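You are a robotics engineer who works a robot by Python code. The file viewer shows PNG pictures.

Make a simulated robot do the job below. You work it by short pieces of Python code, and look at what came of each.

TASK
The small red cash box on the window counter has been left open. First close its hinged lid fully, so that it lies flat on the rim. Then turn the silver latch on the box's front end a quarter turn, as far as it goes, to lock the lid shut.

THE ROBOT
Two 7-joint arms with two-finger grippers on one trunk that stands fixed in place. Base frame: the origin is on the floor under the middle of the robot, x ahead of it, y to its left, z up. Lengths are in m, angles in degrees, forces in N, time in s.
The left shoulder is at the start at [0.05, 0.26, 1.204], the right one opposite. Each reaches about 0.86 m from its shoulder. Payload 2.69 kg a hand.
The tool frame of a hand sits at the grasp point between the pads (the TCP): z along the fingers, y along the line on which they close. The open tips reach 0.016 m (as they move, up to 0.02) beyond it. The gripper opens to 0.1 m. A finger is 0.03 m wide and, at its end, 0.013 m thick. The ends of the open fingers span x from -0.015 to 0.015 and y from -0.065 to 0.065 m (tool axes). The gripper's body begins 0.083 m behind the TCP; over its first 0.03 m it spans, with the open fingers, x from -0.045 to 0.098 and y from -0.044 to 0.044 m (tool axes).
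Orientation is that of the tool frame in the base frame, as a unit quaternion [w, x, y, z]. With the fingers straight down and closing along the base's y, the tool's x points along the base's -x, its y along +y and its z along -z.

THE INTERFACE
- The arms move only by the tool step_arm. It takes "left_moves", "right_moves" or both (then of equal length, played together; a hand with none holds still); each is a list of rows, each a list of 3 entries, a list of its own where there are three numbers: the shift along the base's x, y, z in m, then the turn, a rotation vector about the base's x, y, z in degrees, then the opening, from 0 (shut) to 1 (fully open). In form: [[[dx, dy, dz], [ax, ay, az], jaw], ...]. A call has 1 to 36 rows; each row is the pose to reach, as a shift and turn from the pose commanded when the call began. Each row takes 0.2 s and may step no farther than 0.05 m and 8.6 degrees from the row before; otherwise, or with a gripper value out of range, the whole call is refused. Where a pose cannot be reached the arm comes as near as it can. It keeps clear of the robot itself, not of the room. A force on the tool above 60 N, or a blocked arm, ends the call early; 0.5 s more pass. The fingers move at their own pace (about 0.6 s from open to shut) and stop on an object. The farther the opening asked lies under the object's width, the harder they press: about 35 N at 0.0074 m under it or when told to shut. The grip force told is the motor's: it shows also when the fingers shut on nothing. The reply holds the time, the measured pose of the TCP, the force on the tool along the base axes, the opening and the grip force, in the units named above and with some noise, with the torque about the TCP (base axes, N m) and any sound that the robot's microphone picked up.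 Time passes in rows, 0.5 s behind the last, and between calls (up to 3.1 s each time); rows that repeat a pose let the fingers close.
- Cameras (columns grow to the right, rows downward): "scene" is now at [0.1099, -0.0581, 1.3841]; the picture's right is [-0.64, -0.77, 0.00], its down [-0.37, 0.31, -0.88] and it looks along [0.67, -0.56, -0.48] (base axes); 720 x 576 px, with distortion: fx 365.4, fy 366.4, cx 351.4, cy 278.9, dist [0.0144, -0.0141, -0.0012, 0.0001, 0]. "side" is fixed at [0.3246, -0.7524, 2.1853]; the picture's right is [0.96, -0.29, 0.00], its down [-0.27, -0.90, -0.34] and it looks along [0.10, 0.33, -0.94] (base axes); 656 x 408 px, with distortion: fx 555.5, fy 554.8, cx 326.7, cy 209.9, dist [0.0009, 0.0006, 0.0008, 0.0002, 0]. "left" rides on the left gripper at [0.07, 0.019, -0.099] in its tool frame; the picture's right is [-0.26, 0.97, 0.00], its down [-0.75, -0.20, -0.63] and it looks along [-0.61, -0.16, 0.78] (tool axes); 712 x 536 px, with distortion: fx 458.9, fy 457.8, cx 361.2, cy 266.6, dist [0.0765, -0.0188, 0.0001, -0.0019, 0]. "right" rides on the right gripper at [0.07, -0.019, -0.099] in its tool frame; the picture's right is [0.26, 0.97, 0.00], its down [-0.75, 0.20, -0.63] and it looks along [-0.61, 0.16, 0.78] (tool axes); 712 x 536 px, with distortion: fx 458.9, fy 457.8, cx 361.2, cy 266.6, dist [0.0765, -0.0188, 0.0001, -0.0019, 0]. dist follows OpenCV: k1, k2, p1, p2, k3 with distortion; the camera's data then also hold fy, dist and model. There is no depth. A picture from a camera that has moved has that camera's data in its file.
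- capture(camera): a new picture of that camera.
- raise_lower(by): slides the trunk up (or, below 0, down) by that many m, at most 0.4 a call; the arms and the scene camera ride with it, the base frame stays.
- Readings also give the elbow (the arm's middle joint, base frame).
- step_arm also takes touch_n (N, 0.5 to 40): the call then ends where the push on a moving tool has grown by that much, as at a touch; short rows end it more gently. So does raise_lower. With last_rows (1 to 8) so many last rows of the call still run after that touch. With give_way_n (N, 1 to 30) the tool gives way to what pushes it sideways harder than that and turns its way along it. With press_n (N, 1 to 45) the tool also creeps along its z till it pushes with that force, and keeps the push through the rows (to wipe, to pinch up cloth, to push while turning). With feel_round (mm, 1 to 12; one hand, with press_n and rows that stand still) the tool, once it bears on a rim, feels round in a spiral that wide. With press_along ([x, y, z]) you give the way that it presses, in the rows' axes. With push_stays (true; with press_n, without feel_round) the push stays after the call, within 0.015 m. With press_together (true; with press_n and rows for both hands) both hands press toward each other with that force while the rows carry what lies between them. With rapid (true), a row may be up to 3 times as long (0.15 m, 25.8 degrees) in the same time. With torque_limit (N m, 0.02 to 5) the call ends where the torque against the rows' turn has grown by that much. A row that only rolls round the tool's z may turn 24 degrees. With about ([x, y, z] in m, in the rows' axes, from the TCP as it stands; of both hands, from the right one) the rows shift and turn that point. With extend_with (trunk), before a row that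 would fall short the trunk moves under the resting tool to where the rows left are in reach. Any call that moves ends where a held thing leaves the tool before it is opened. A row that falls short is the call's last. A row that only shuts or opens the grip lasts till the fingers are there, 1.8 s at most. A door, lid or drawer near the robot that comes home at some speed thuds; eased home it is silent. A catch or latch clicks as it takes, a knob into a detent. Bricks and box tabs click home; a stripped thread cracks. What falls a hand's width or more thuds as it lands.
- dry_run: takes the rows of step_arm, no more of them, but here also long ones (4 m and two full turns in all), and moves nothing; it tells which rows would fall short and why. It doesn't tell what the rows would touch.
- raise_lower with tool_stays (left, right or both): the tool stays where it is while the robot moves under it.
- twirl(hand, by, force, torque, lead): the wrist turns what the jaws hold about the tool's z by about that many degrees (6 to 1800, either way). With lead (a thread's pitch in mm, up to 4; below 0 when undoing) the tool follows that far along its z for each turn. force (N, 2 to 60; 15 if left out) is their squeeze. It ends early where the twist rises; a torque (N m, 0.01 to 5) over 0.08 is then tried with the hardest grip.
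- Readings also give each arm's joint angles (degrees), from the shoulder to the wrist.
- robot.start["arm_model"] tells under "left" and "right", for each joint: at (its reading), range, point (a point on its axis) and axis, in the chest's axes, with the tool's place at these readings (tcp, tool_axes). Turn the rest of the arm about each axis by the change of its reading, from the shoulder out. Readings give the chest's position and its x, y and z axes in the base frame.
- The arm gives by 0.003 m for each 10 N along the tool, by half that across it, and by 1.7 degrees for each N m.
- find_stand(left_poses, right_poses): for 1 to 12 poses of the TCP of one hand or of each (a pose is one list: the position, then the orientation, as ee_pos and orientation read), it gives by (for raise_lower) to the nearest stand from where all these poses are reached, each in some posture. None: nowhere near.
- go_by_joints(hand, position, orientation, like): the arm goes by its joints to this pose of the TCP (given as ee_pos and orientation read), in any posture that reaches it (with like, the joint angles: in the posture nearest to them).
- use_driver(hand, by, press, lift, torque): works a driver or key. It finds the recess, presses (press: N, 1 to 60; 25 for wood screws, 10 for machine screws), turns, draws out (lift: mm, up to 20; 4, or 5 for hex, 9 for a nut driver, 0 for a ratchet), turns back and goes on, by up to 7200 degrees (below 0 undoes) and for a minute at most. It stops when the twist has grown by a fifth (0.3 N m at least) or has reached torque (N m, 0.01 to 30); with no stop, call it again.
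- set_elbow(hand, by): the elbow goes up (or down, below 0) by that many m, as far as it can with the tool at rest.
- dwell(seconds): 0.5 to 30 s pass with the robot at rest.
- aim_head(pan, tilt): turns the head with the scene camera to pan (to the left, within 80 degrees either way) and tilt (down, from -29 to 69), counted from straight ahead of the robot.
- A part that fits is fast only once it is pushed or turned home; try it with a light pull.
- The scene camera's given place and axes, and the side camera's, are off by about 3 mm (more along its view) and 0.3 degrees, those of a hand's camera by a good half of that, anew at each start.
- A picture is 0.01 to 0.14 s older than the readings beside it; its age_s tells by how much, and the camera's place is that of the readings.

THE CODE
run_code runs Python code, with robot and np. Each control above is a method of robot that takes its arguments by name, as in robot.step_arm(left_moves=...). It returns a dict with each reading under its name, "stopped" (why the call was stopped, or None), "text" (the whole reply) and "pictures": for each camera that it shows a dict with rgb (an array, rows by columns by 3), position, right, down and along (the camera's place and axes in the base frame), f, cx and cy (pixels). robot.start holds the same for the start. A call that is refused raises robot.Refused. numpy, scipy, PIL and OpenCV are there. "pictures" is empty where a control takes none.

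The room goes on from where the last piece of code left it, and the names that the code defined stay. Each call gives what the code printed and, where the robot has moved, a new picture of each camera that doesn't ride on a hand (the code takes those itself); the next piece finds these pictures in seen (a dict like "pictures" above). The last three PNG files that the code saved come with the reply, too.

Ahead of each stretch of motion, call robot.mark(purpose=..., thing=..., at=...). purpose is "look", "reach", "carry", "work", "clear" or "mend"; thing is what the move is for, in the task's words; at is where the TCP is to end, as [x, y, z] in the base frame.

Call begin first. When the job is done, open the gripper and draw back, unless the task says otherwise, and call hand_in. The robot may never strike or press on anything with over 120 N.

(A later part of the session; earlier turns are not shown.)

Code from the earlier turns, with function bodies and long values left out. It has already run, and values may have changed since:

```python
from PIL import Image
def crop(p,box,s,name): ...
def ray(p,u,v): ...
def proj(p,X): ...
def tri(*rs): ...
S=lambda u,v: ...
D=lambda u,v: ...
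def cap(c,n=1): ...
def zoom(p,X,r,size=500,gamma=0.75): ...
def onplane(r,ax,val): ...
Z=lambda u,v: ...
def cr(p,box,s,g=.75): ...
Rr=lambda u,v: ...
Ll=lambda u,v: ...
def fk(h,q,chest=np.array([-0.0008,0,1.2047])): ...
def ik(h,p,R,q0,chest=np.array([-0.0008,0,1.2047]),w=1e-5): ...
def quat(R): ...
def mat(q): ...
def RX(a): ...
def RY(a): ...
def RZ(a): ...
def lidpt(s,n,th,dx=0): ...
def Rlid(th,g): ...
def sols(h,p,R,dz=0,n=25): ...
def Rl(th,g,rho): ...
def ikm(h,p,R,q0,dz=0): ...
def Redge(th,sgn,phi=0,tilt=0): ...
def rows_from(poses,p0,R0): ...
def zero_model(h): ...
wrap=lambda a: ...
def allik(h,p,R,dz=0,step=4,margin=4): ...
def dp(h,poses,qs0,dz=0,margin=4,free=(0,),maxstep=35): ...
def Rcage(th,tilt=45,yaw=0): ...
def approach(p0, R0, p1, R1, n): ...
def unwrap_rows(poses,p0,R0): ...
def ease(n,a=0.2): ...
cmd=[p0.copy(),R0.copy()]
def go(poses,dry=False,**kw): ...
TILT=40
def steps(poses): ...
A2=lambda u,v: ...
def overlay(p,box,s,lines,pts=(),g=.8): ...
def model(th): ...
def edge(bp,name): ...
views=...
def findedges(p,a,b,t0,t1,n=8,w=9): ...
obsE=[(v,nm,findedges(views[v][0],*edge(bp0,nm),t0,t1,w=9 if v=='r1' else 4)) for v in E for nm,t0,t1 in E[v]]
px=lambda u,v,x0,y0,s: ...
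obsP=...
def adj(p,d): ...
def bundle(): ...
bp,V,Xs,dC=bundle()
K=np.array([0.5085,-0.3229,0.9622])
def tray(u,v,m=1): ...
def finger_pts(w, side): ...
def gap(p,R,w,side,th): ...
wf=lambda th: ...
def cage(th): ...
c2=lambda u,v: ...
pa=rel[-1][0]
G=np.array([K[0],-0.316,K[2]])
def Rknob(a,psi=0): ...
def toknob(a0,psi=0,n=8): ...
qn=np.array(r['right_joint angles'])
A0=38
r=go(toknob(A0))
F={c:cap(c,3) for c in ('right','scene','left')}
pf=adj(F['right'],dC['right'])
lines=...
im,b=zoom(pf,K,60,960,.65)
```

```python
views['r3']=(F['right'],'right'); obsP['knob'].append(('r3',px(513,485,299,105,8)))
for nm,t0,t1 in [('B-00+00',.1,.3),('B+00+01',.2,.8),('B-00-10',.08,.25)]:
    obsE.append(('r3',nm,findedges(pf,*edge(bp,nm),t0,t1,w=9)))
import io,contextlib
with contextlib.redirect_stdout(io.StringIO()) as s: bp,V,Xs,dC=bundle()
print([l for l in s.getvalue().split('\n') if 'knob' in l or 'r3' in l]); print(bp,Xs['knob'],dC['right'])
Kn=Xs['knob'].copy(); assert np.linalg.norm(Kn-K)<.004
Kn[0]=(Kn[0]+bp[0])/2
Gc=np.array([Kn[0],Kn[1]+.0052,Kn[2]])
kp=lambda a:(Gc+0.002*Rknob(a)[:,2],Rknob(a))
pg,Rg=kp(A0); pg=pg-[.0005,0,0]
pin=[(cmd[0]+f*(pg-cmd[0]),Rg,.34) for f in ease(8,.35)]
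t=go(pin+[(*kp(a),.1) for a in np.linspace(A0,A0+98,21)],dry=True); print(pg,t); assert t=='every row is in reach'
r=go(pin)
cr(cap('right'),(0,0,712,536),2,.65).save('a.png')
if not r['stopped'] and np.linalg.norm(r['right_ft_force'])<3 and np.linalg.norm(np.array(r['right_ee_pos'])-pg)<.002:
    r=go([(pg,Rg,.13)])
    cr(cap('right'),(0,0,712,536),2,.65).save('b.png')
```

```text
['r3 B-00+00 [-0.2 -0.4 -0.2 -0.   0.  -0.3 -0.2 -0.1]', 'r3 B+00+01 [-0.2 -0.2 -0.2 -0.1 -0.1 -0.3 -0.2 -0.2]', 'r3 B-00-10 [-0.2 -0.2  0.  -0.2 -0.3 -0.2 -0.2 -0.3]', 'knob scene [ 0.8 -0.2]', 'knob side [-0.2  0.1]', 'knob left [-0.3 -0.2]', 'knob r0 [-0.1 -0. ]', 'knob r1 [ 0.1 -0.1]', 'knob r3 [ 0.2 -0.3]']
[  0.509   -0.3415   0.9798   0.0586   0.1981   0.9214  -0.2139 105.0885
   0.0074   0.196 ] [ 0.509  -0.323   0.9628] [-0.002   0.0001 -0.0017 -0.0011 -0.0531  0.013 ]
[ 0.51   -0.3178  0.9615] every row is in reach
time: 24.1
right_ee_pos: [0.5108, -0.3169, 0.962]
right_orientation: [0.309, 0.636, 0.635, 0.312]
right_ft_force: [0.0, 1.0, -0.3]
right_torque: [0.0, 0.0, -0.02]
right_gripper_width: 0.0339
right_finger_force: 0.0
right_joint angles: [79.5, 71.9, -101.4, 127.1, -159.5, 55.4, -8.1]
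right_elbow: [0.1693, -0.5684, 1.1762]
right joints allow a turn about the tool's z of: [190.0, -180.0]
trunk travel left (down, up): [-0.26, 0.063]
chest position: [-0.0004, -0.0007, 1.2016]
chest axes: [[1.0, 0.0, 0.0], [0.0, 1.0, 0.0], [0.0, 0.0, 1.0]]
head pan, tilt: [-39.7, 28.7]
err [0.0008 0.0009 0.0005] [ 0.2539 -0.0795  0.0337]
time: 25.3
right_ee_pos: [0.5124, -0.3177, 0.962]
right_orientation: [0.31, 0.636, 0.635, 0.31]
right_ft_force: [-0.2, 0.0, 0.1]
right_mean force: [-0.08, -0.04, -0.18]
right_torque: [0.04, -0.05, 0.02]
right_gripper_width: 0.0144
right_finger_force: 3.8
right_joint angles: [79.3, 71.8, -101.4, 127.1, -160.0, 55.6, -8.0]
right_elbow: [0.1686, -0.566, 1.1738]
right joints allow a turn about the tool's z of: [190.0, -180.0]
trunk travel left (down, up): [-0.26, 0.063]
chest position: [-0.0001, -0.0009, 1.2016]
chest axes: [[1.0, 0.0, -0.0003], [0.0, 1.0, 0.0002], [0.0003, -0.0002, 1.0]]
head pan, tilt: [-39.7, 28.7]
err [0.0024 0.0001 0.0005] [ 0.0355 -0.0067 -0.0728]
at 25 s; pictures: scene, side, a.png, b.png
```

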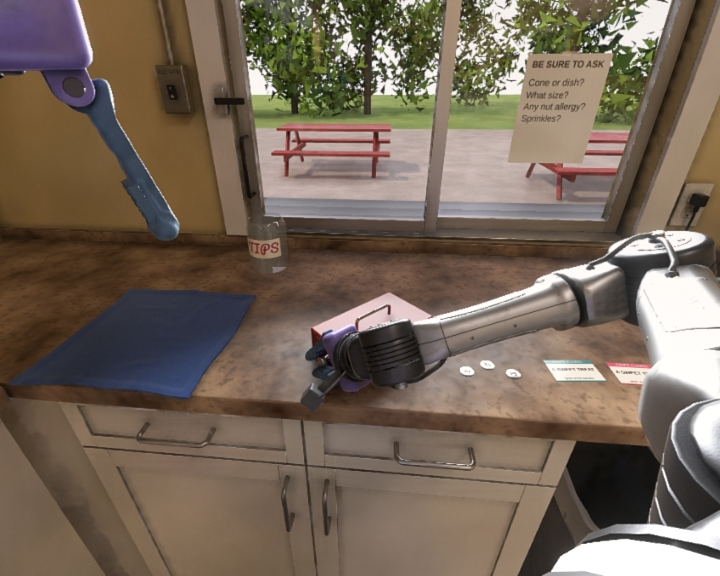

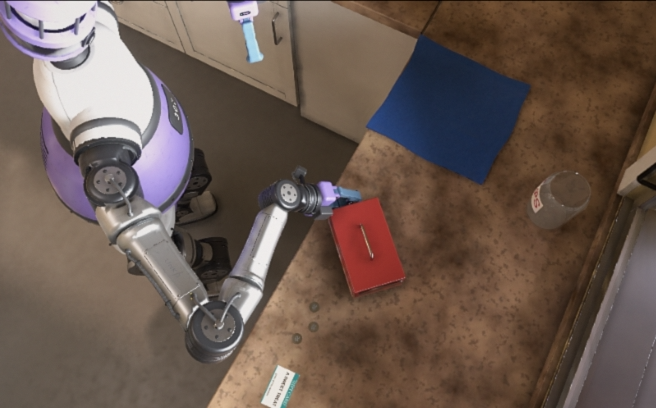

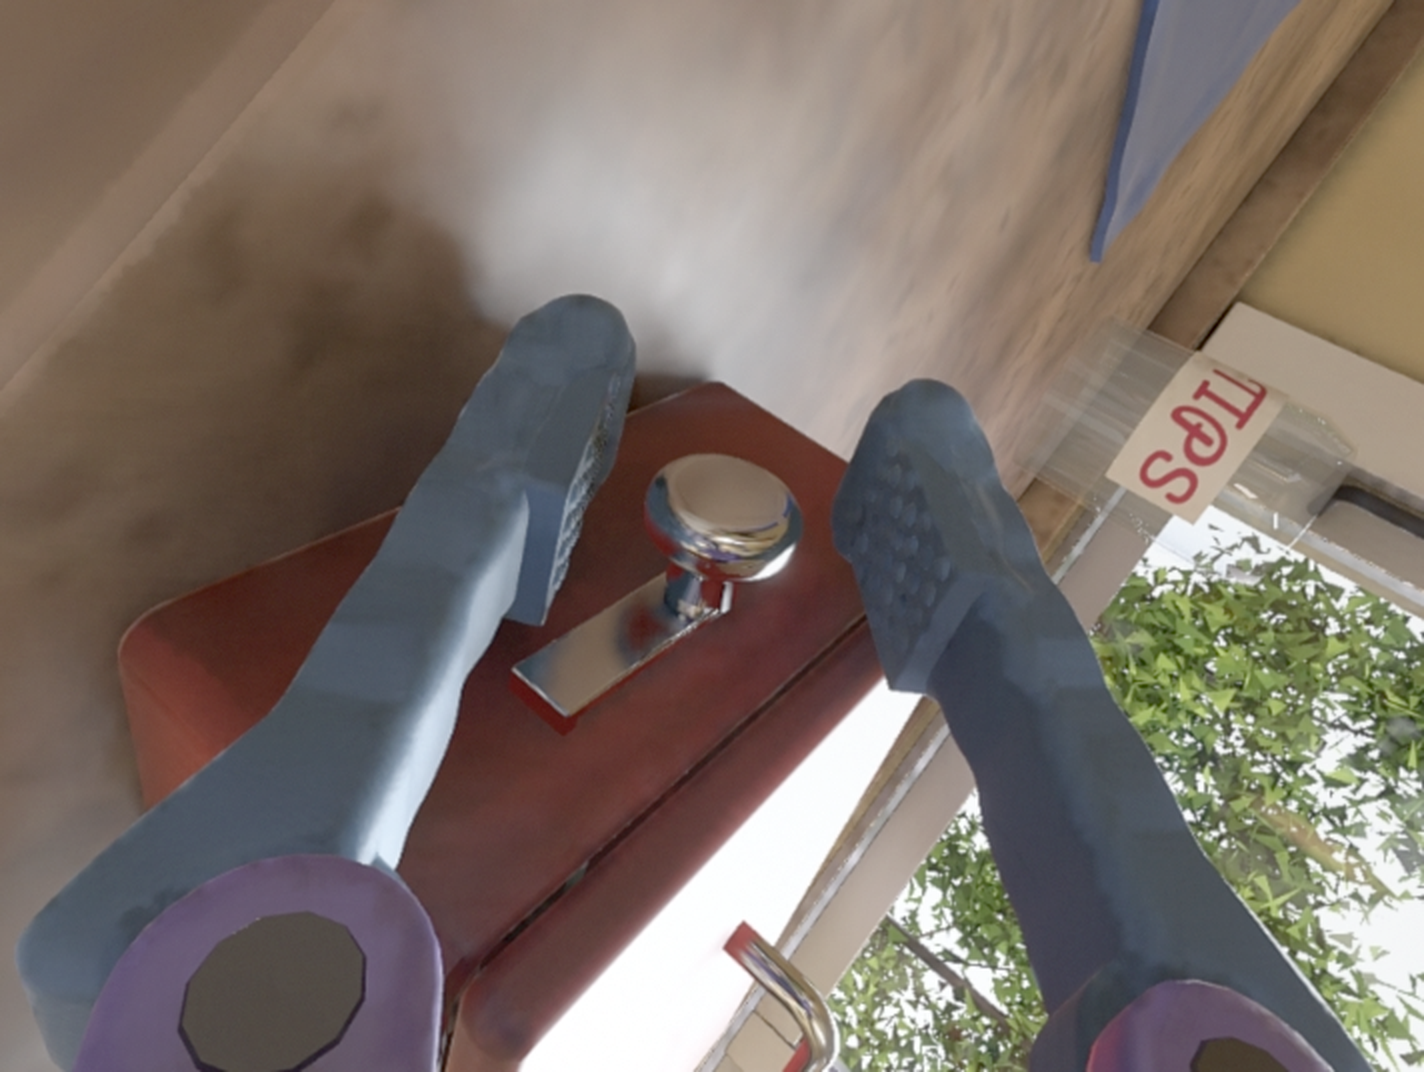

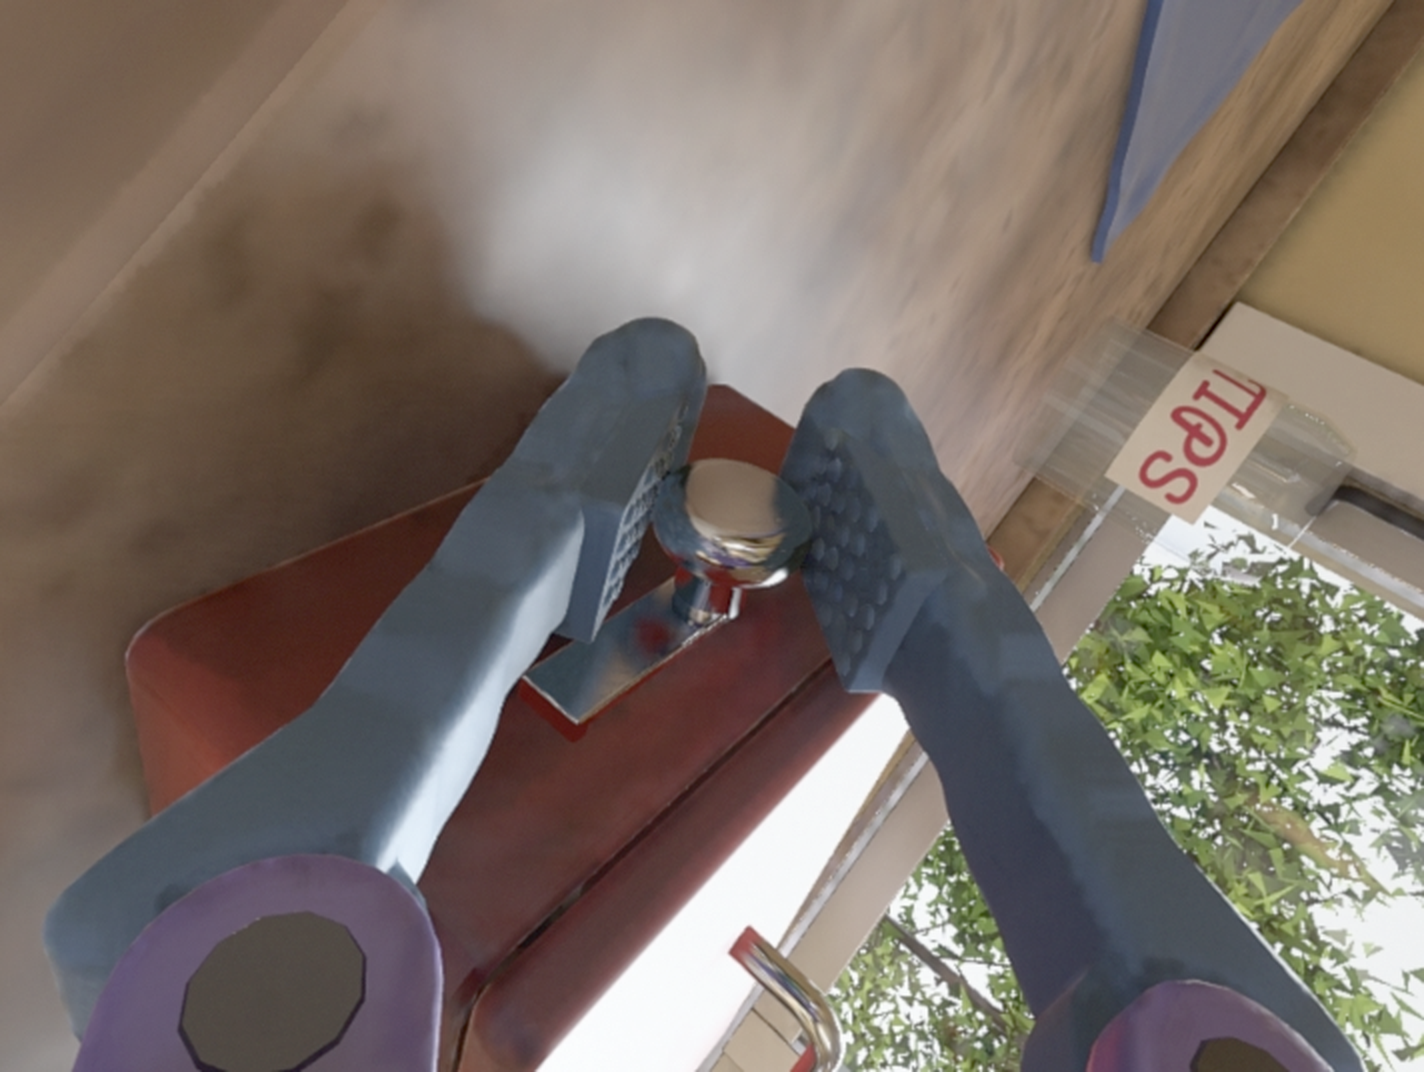

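```python
r=go([(pg,Rg,0.0)])
pk=adj(cap('right'),dC['right']); cr(pk,(0,0,712,536),1,.65).save('a.png')
assert r['right_gripper_width']>.008 and r['right_finger_force']>20
Gc=pg-0.0025*Rg[:,2]
kp=lambda a:(Gc+0.0025*Rknob(a)[:,2],Rknob(a))
inc=[1.5,3,4.5]+[5.5]*12+[4.5,3.5,2.5,2,1.5]+[1]*8
ang=A0+np.cumsum(inc); print(ang-A0)
turn=[(*kp(a),0.0) for a in ang]
t=go(turn,dry=True); print(t); assert t=='every row is in reach'
robot.mark(purpose='work',thing='silver latch',at=[float(v) for v in kp(A0+90)[0]])
r=go(turn,torque_limit=0.3)
z=mat(r['right_orientation'])[:,2]; print('turned',np.degrees(np.arctan2(-z[2],z[0]))-A0)
J={c:cap(c,2) for c in ('right','scene','left')}
cr(J['right'],(0,0,712,536),2,.65).save('b.png'); cr(J['scene'],(280,270,450,410),6).save('c.png')
```

```text
time: 26.1
right_ee_pos: [0.5117, -0.3168, 0.9622]
right_orientation: [0.31, 0.636, 0.635, 0.31]
right_ft_force: [-0.9, 0.1, 0.5]
right_mean force: [-0.66, 0.29, -0.15]
right_torque: [-0.02, -0.03, -0.04]
right_gripper_width: 0.0142
right_finger_force: 30.7
right_joint angles: [79.3, 71.8, -101.3, 127.0, -159.8, 55.6, -8.0]
right_elbow: [0.1686, -0.566, 1.1738]
right joints allow a turn about the tool's z of: [190.0, -180.0]
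trunk travel left (down, up): [-0.26, 0.063]
chest position: [-0.0001, -0.0009, 1.2017]
chest axes: [[1.0, 0.0, -0.0003], [0.0, 1.0, 0.0002], [0.0003, -0.0002, 1.0]]
head pan, tilt: [-39.7, 28.7]
err [0.0017 0.001  0.0007] [ 0.0355 -0.0067 -0.0728]
[ 1.5  4.5  9.  14.5 20.  25.5 31.  36.5 42.  47.5 53.  58.5 64.  69.5
 75.  79.5 83.  85.5 87.5 89.  90.  91.  92.  93.  94.  95.  96.  97. ]
every row is in reach
time: 33.0
right_ee_pos: [0.5069, -0.318, 0.9613]
right_orientation: [-0.27, 0.654, 0.654, -0.268]
right_ft_force: [0.2, 1.3, -0.4]
right_torque: [0.0, -0.12, 0.0]
right_gripper_width: 0.0124
right_finger_force: 28.6
right_joint angles: [90.5, 27.1, -114.3, 47.5, -58.9, 115.4, -71.2]
right_elbow: [0.3524, -0.3928, 1.1939]
right joints allow a turn about the tool's z of: [250.0, -100.0]
trunk travel left (down, up): [-0.26, 0.063]
chest position: [-0.0001, -0.0009, 1.2015]
chest axes: [[1.0, 0.0, -0.0003], [0.0, 1.0, 0.0002], [0.0003, -0.0002, 1.0]]
head pan, tilt: [-39.7, 28.7]
err [ 0.0006 -0.0002 -0.    ] [ 0.1497 -0.2838 -0.062 ]
turned 96.71628043338748
at 33 s; pictures: scene, side, a.png, b.png, c.png
```

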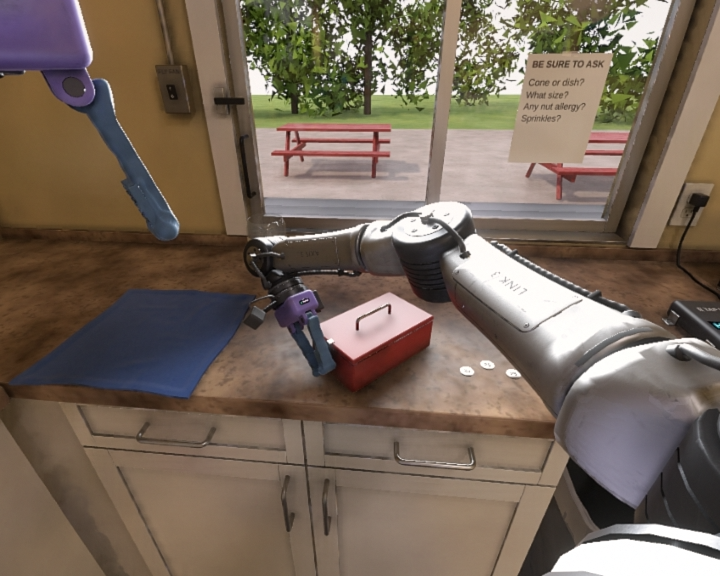

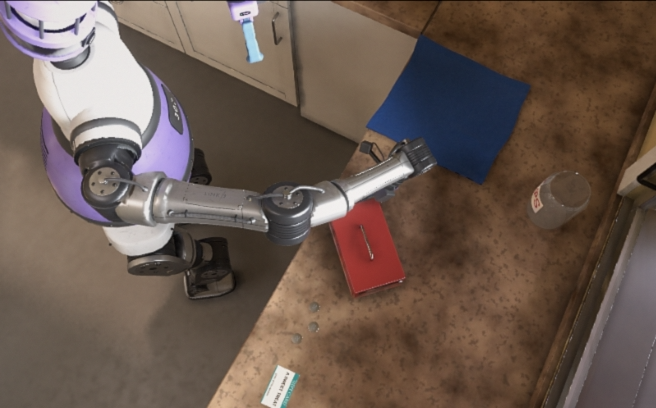

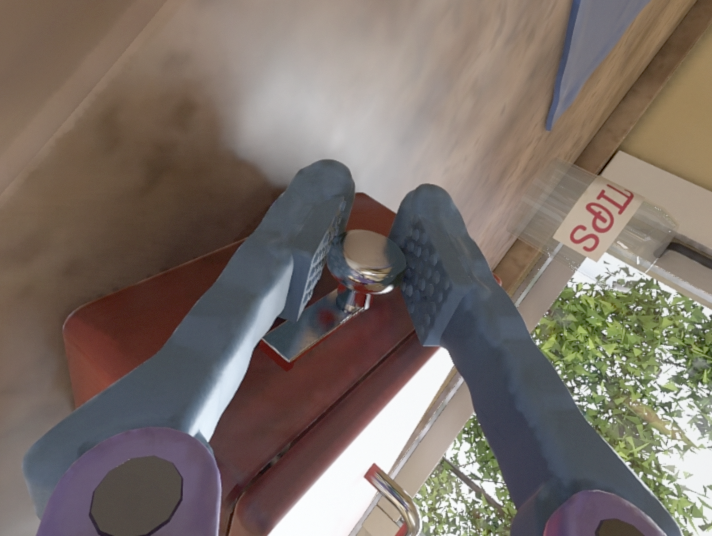

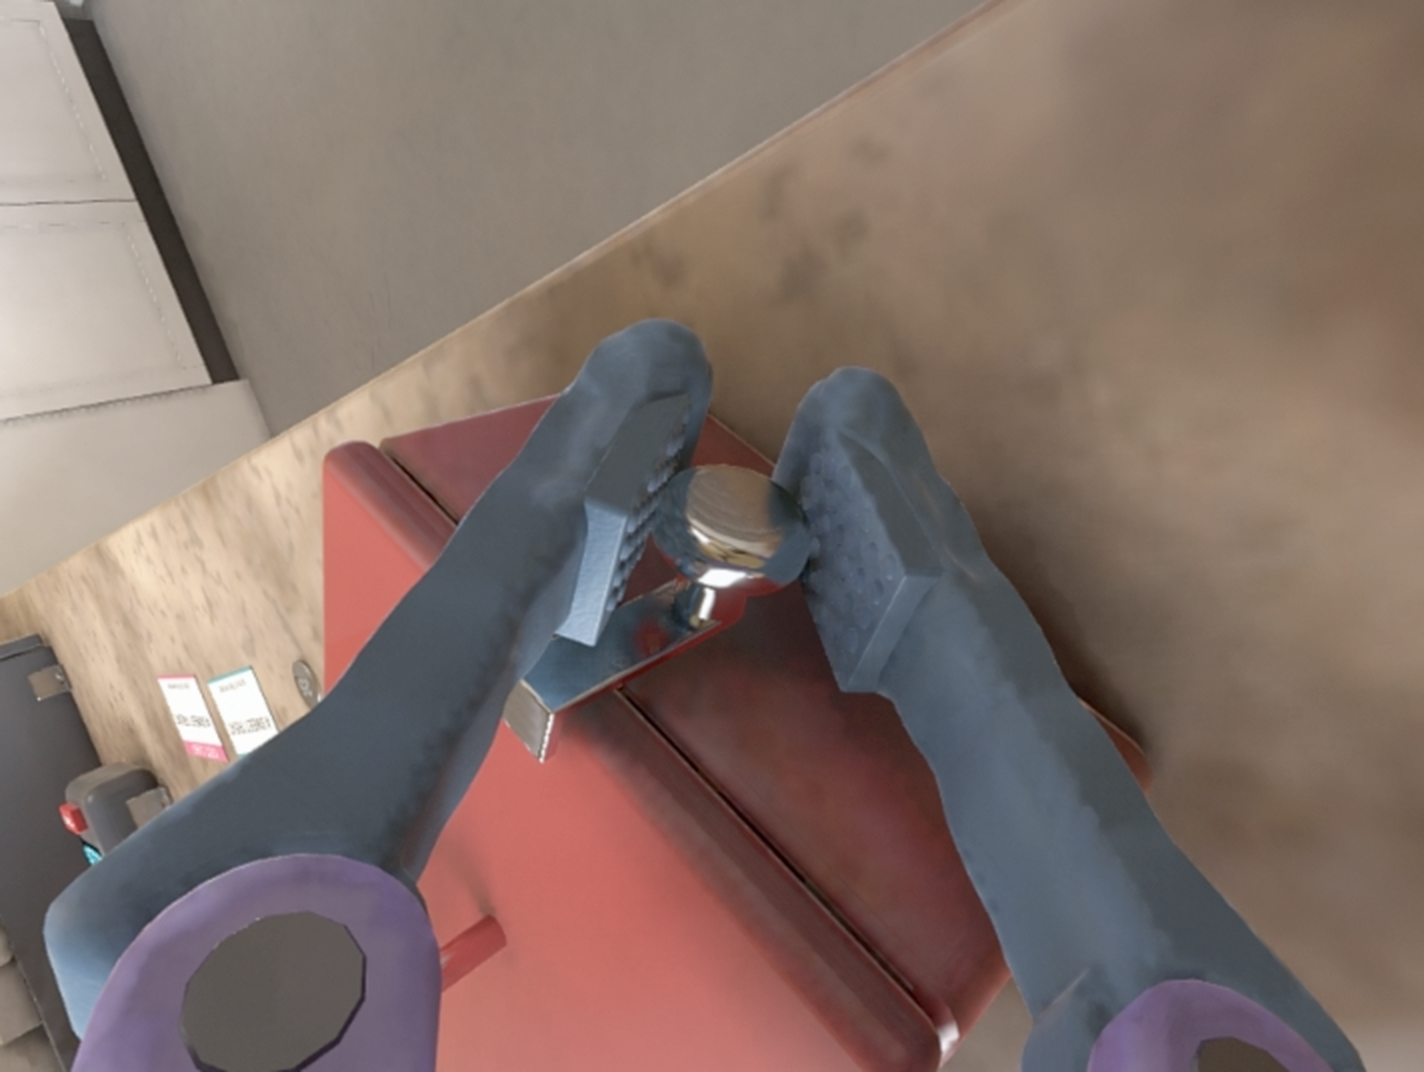

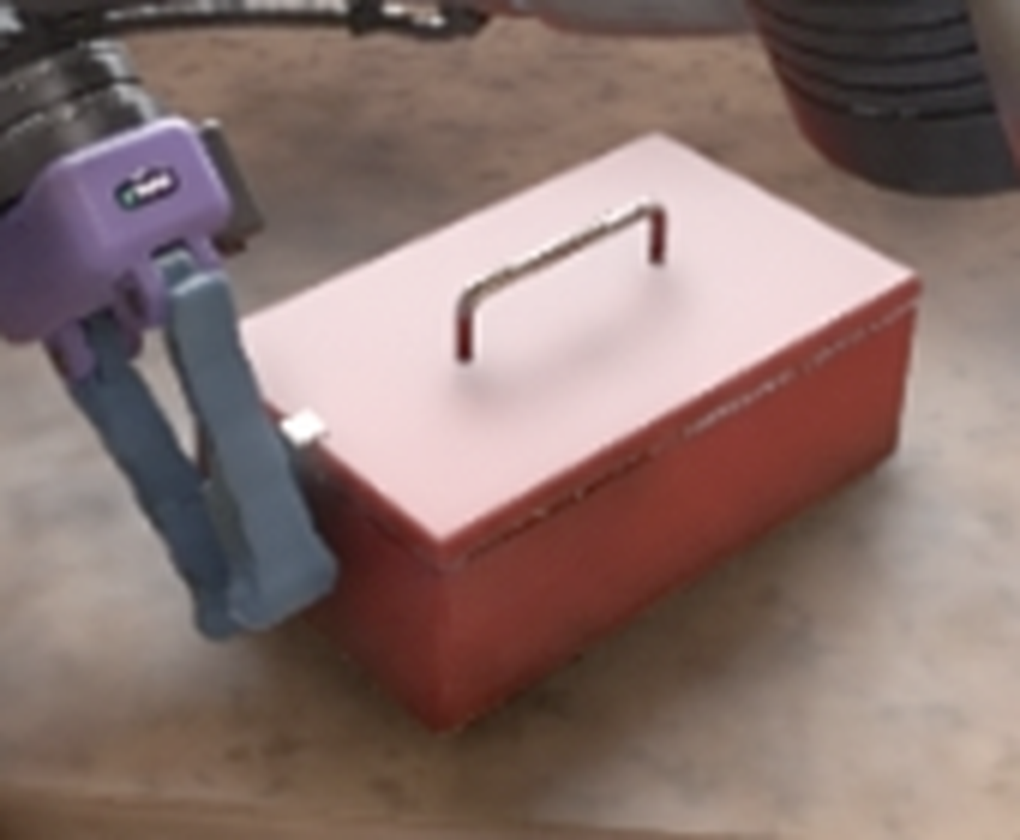

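```python
pj=adj(J['right'],dC['right'])
def angle(p,a,b,y):
    A_=onplane(ray(p,*a),1,y); B_=onplane(ray(p,*b),1,y); d=B_-A_; return A_,B_,np.degrees(np.arctan2(d[2],-d[0]))
print('before',angle(pk,px(735,614,0,0,2),px(578,721,0,0,2),-.337))
print('after',angle(pj,px(722,620,0,0,2),px(555,712,0,0,2),-.337))
print('seam',angle(pj,px(930,1020,0,0,2),px(618,690,0,0,2),-.3415))
out=Image.new('RGB',(1680,840)); out.paste(cr(pk,(245,270,385,410),6,.6),(0,0)); out.paste(cr(pj,(245,270,385,410),6,.6),(840,0)); out.save('a.png')
```

```text
before (array([ 0.5095, -0.337 ,  0.9682]), array([ 0.4788, -0.337 ,  0.9672]), np.float64(-1.8850406114539955))
after (array([ 0.5141, -0.337 ,  0.9641]), array([ 0.5142, -0.337 ,  0.9939]), np.float64(90.30538764792934))
seam (array([ 0.566 , -0.3415,  0.9824]), array([ 0.5134, -0.3415,  0.982 ]), np.float64(-0.4335336455502309))
at 33 s; pictures: a.png
```

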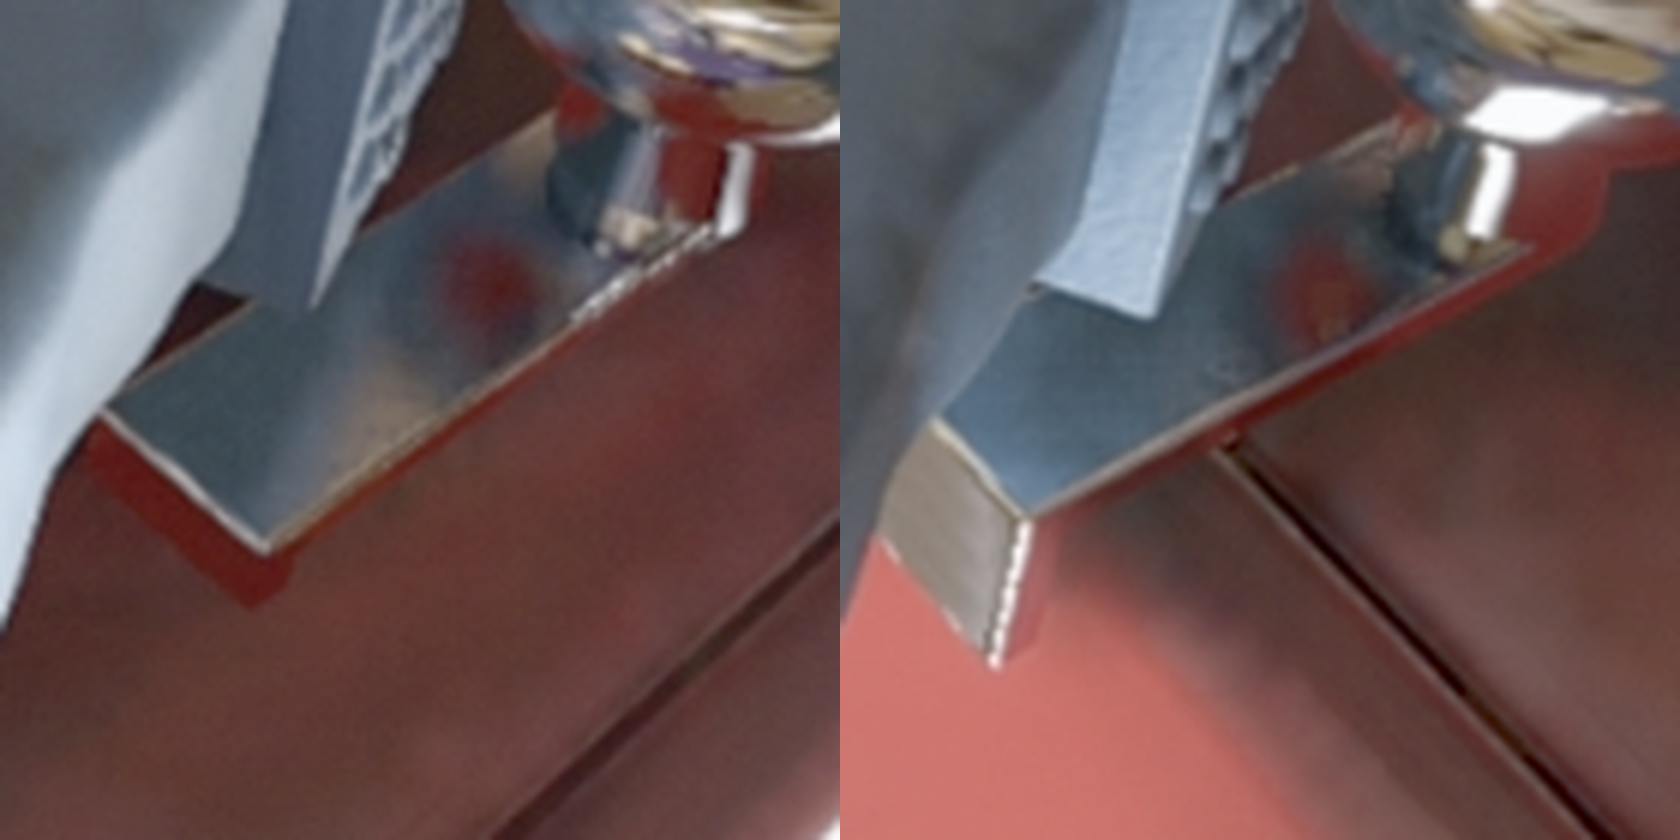

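```python
ps,Rs=cmd[0].copy(),cmd[1].copy(); pe=np.array([0.50,-0.25,1.085]); pm=ps+np.array([0.005,0.055,0.03])
back=[((1-f)**2*ps+2*f*(1-f)*pm+f*f*pe,Rknob(A0+97-25*f),.32 if f<.45 else .8) for f in ease(11,.3)]
t=go(back,dry=True); print(t); assert t=='every row is in reach'
robot.mark(purpose='clear',thing='silver latch',at=[float(v) for v in pe])
r=go([(ps,Rs,.32)]+back)
Zf={c:cap(c,3) for c in ('right','scene','left','side')}
cr(Zf['right'],(0,0,712,536),2,.7).save('a.png'); cr(Zf['scene'],(280,270,450,410),6).save('b.png')
```

```text
every row is in reach
time: 36.7
right_ee_pos: [0.5002, -0.2487, 1.0846]
right_orientation: [-0.124, 0.697, 0.695, -0.122]
right_ft_force: [0.0, 1.1, -0.4]
right_torque: [0.01, 0.01, -0.01]
right_gripper_width: 0.08
right_finger_force: 0.0
right_joint angles: [110.3, 36.2, -109.0, 79.2, -59.8, 102.0, -49.2]
right_elbow: [0.3145, -0.4402, 1.2901]
right joints allow a turn about the tool's z of: [230.0, -120.0]
trunk travel left (down, up): [-0.26, 0.063]
chest position: [-0.0008, 0.0008, 1.1995]
chest axes: [[1.0, 0.0, 0.0], [0.0, 1.0, 0.0], [0.0, 0.0, 1.0]]
head pan, tilt: [-39.7, 28.7]
err [ 0.0002  0.0013 -0.0004] [ 0.1315  0.0441 -0.1878]
at 37 s; pictures: scene, side, a.png, b.png
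```

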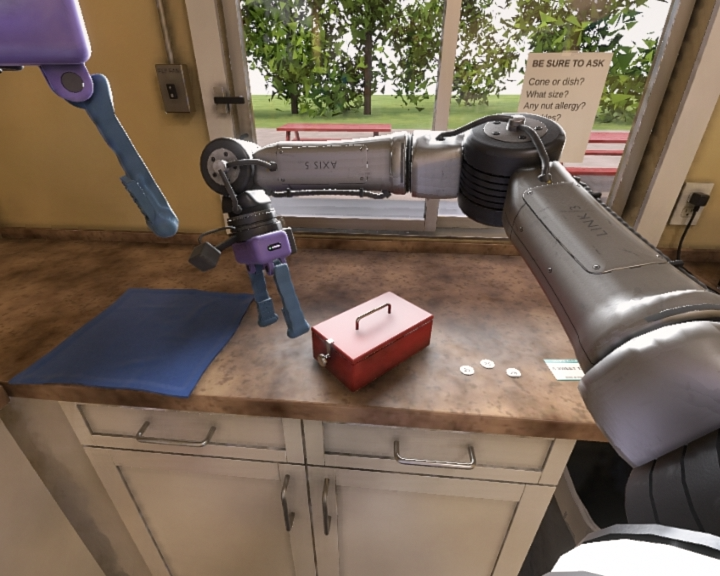

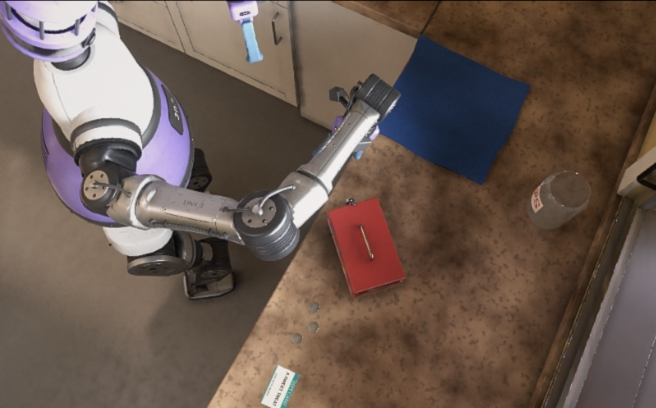

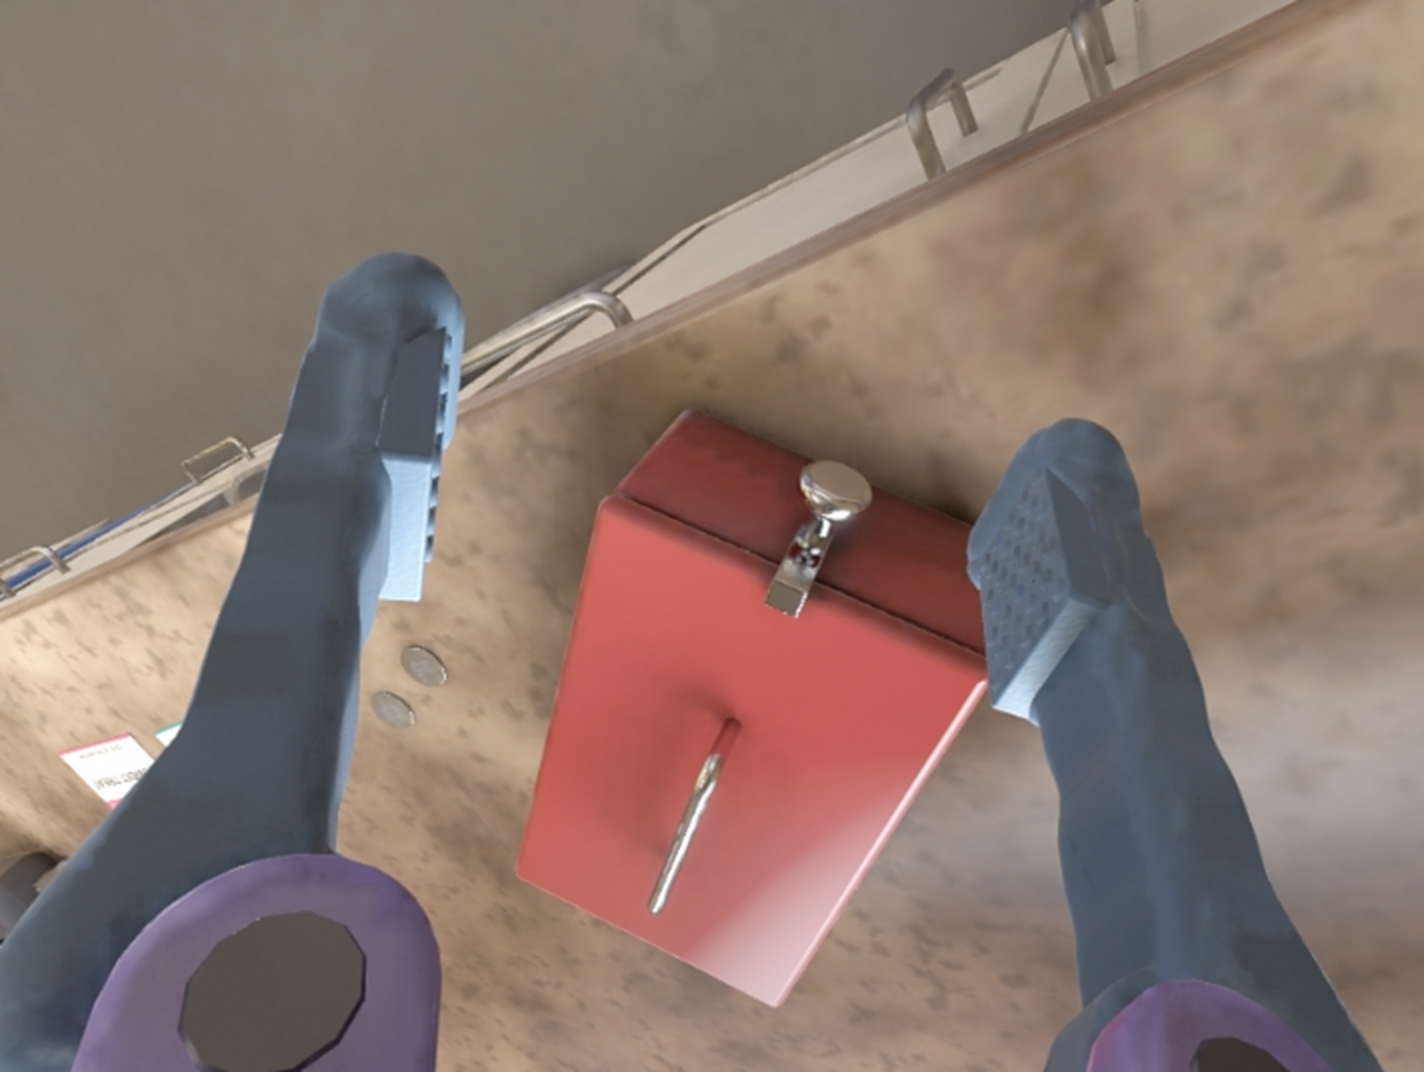

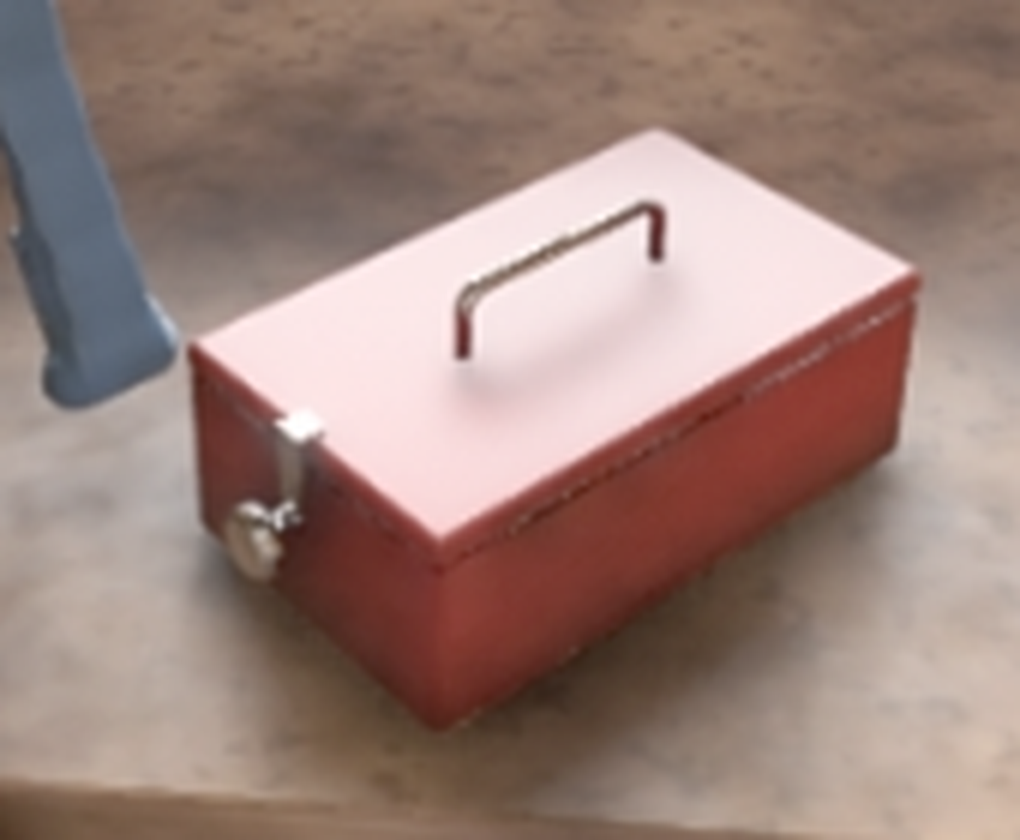

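Request:
hand_in()

```text
Handed in.
```

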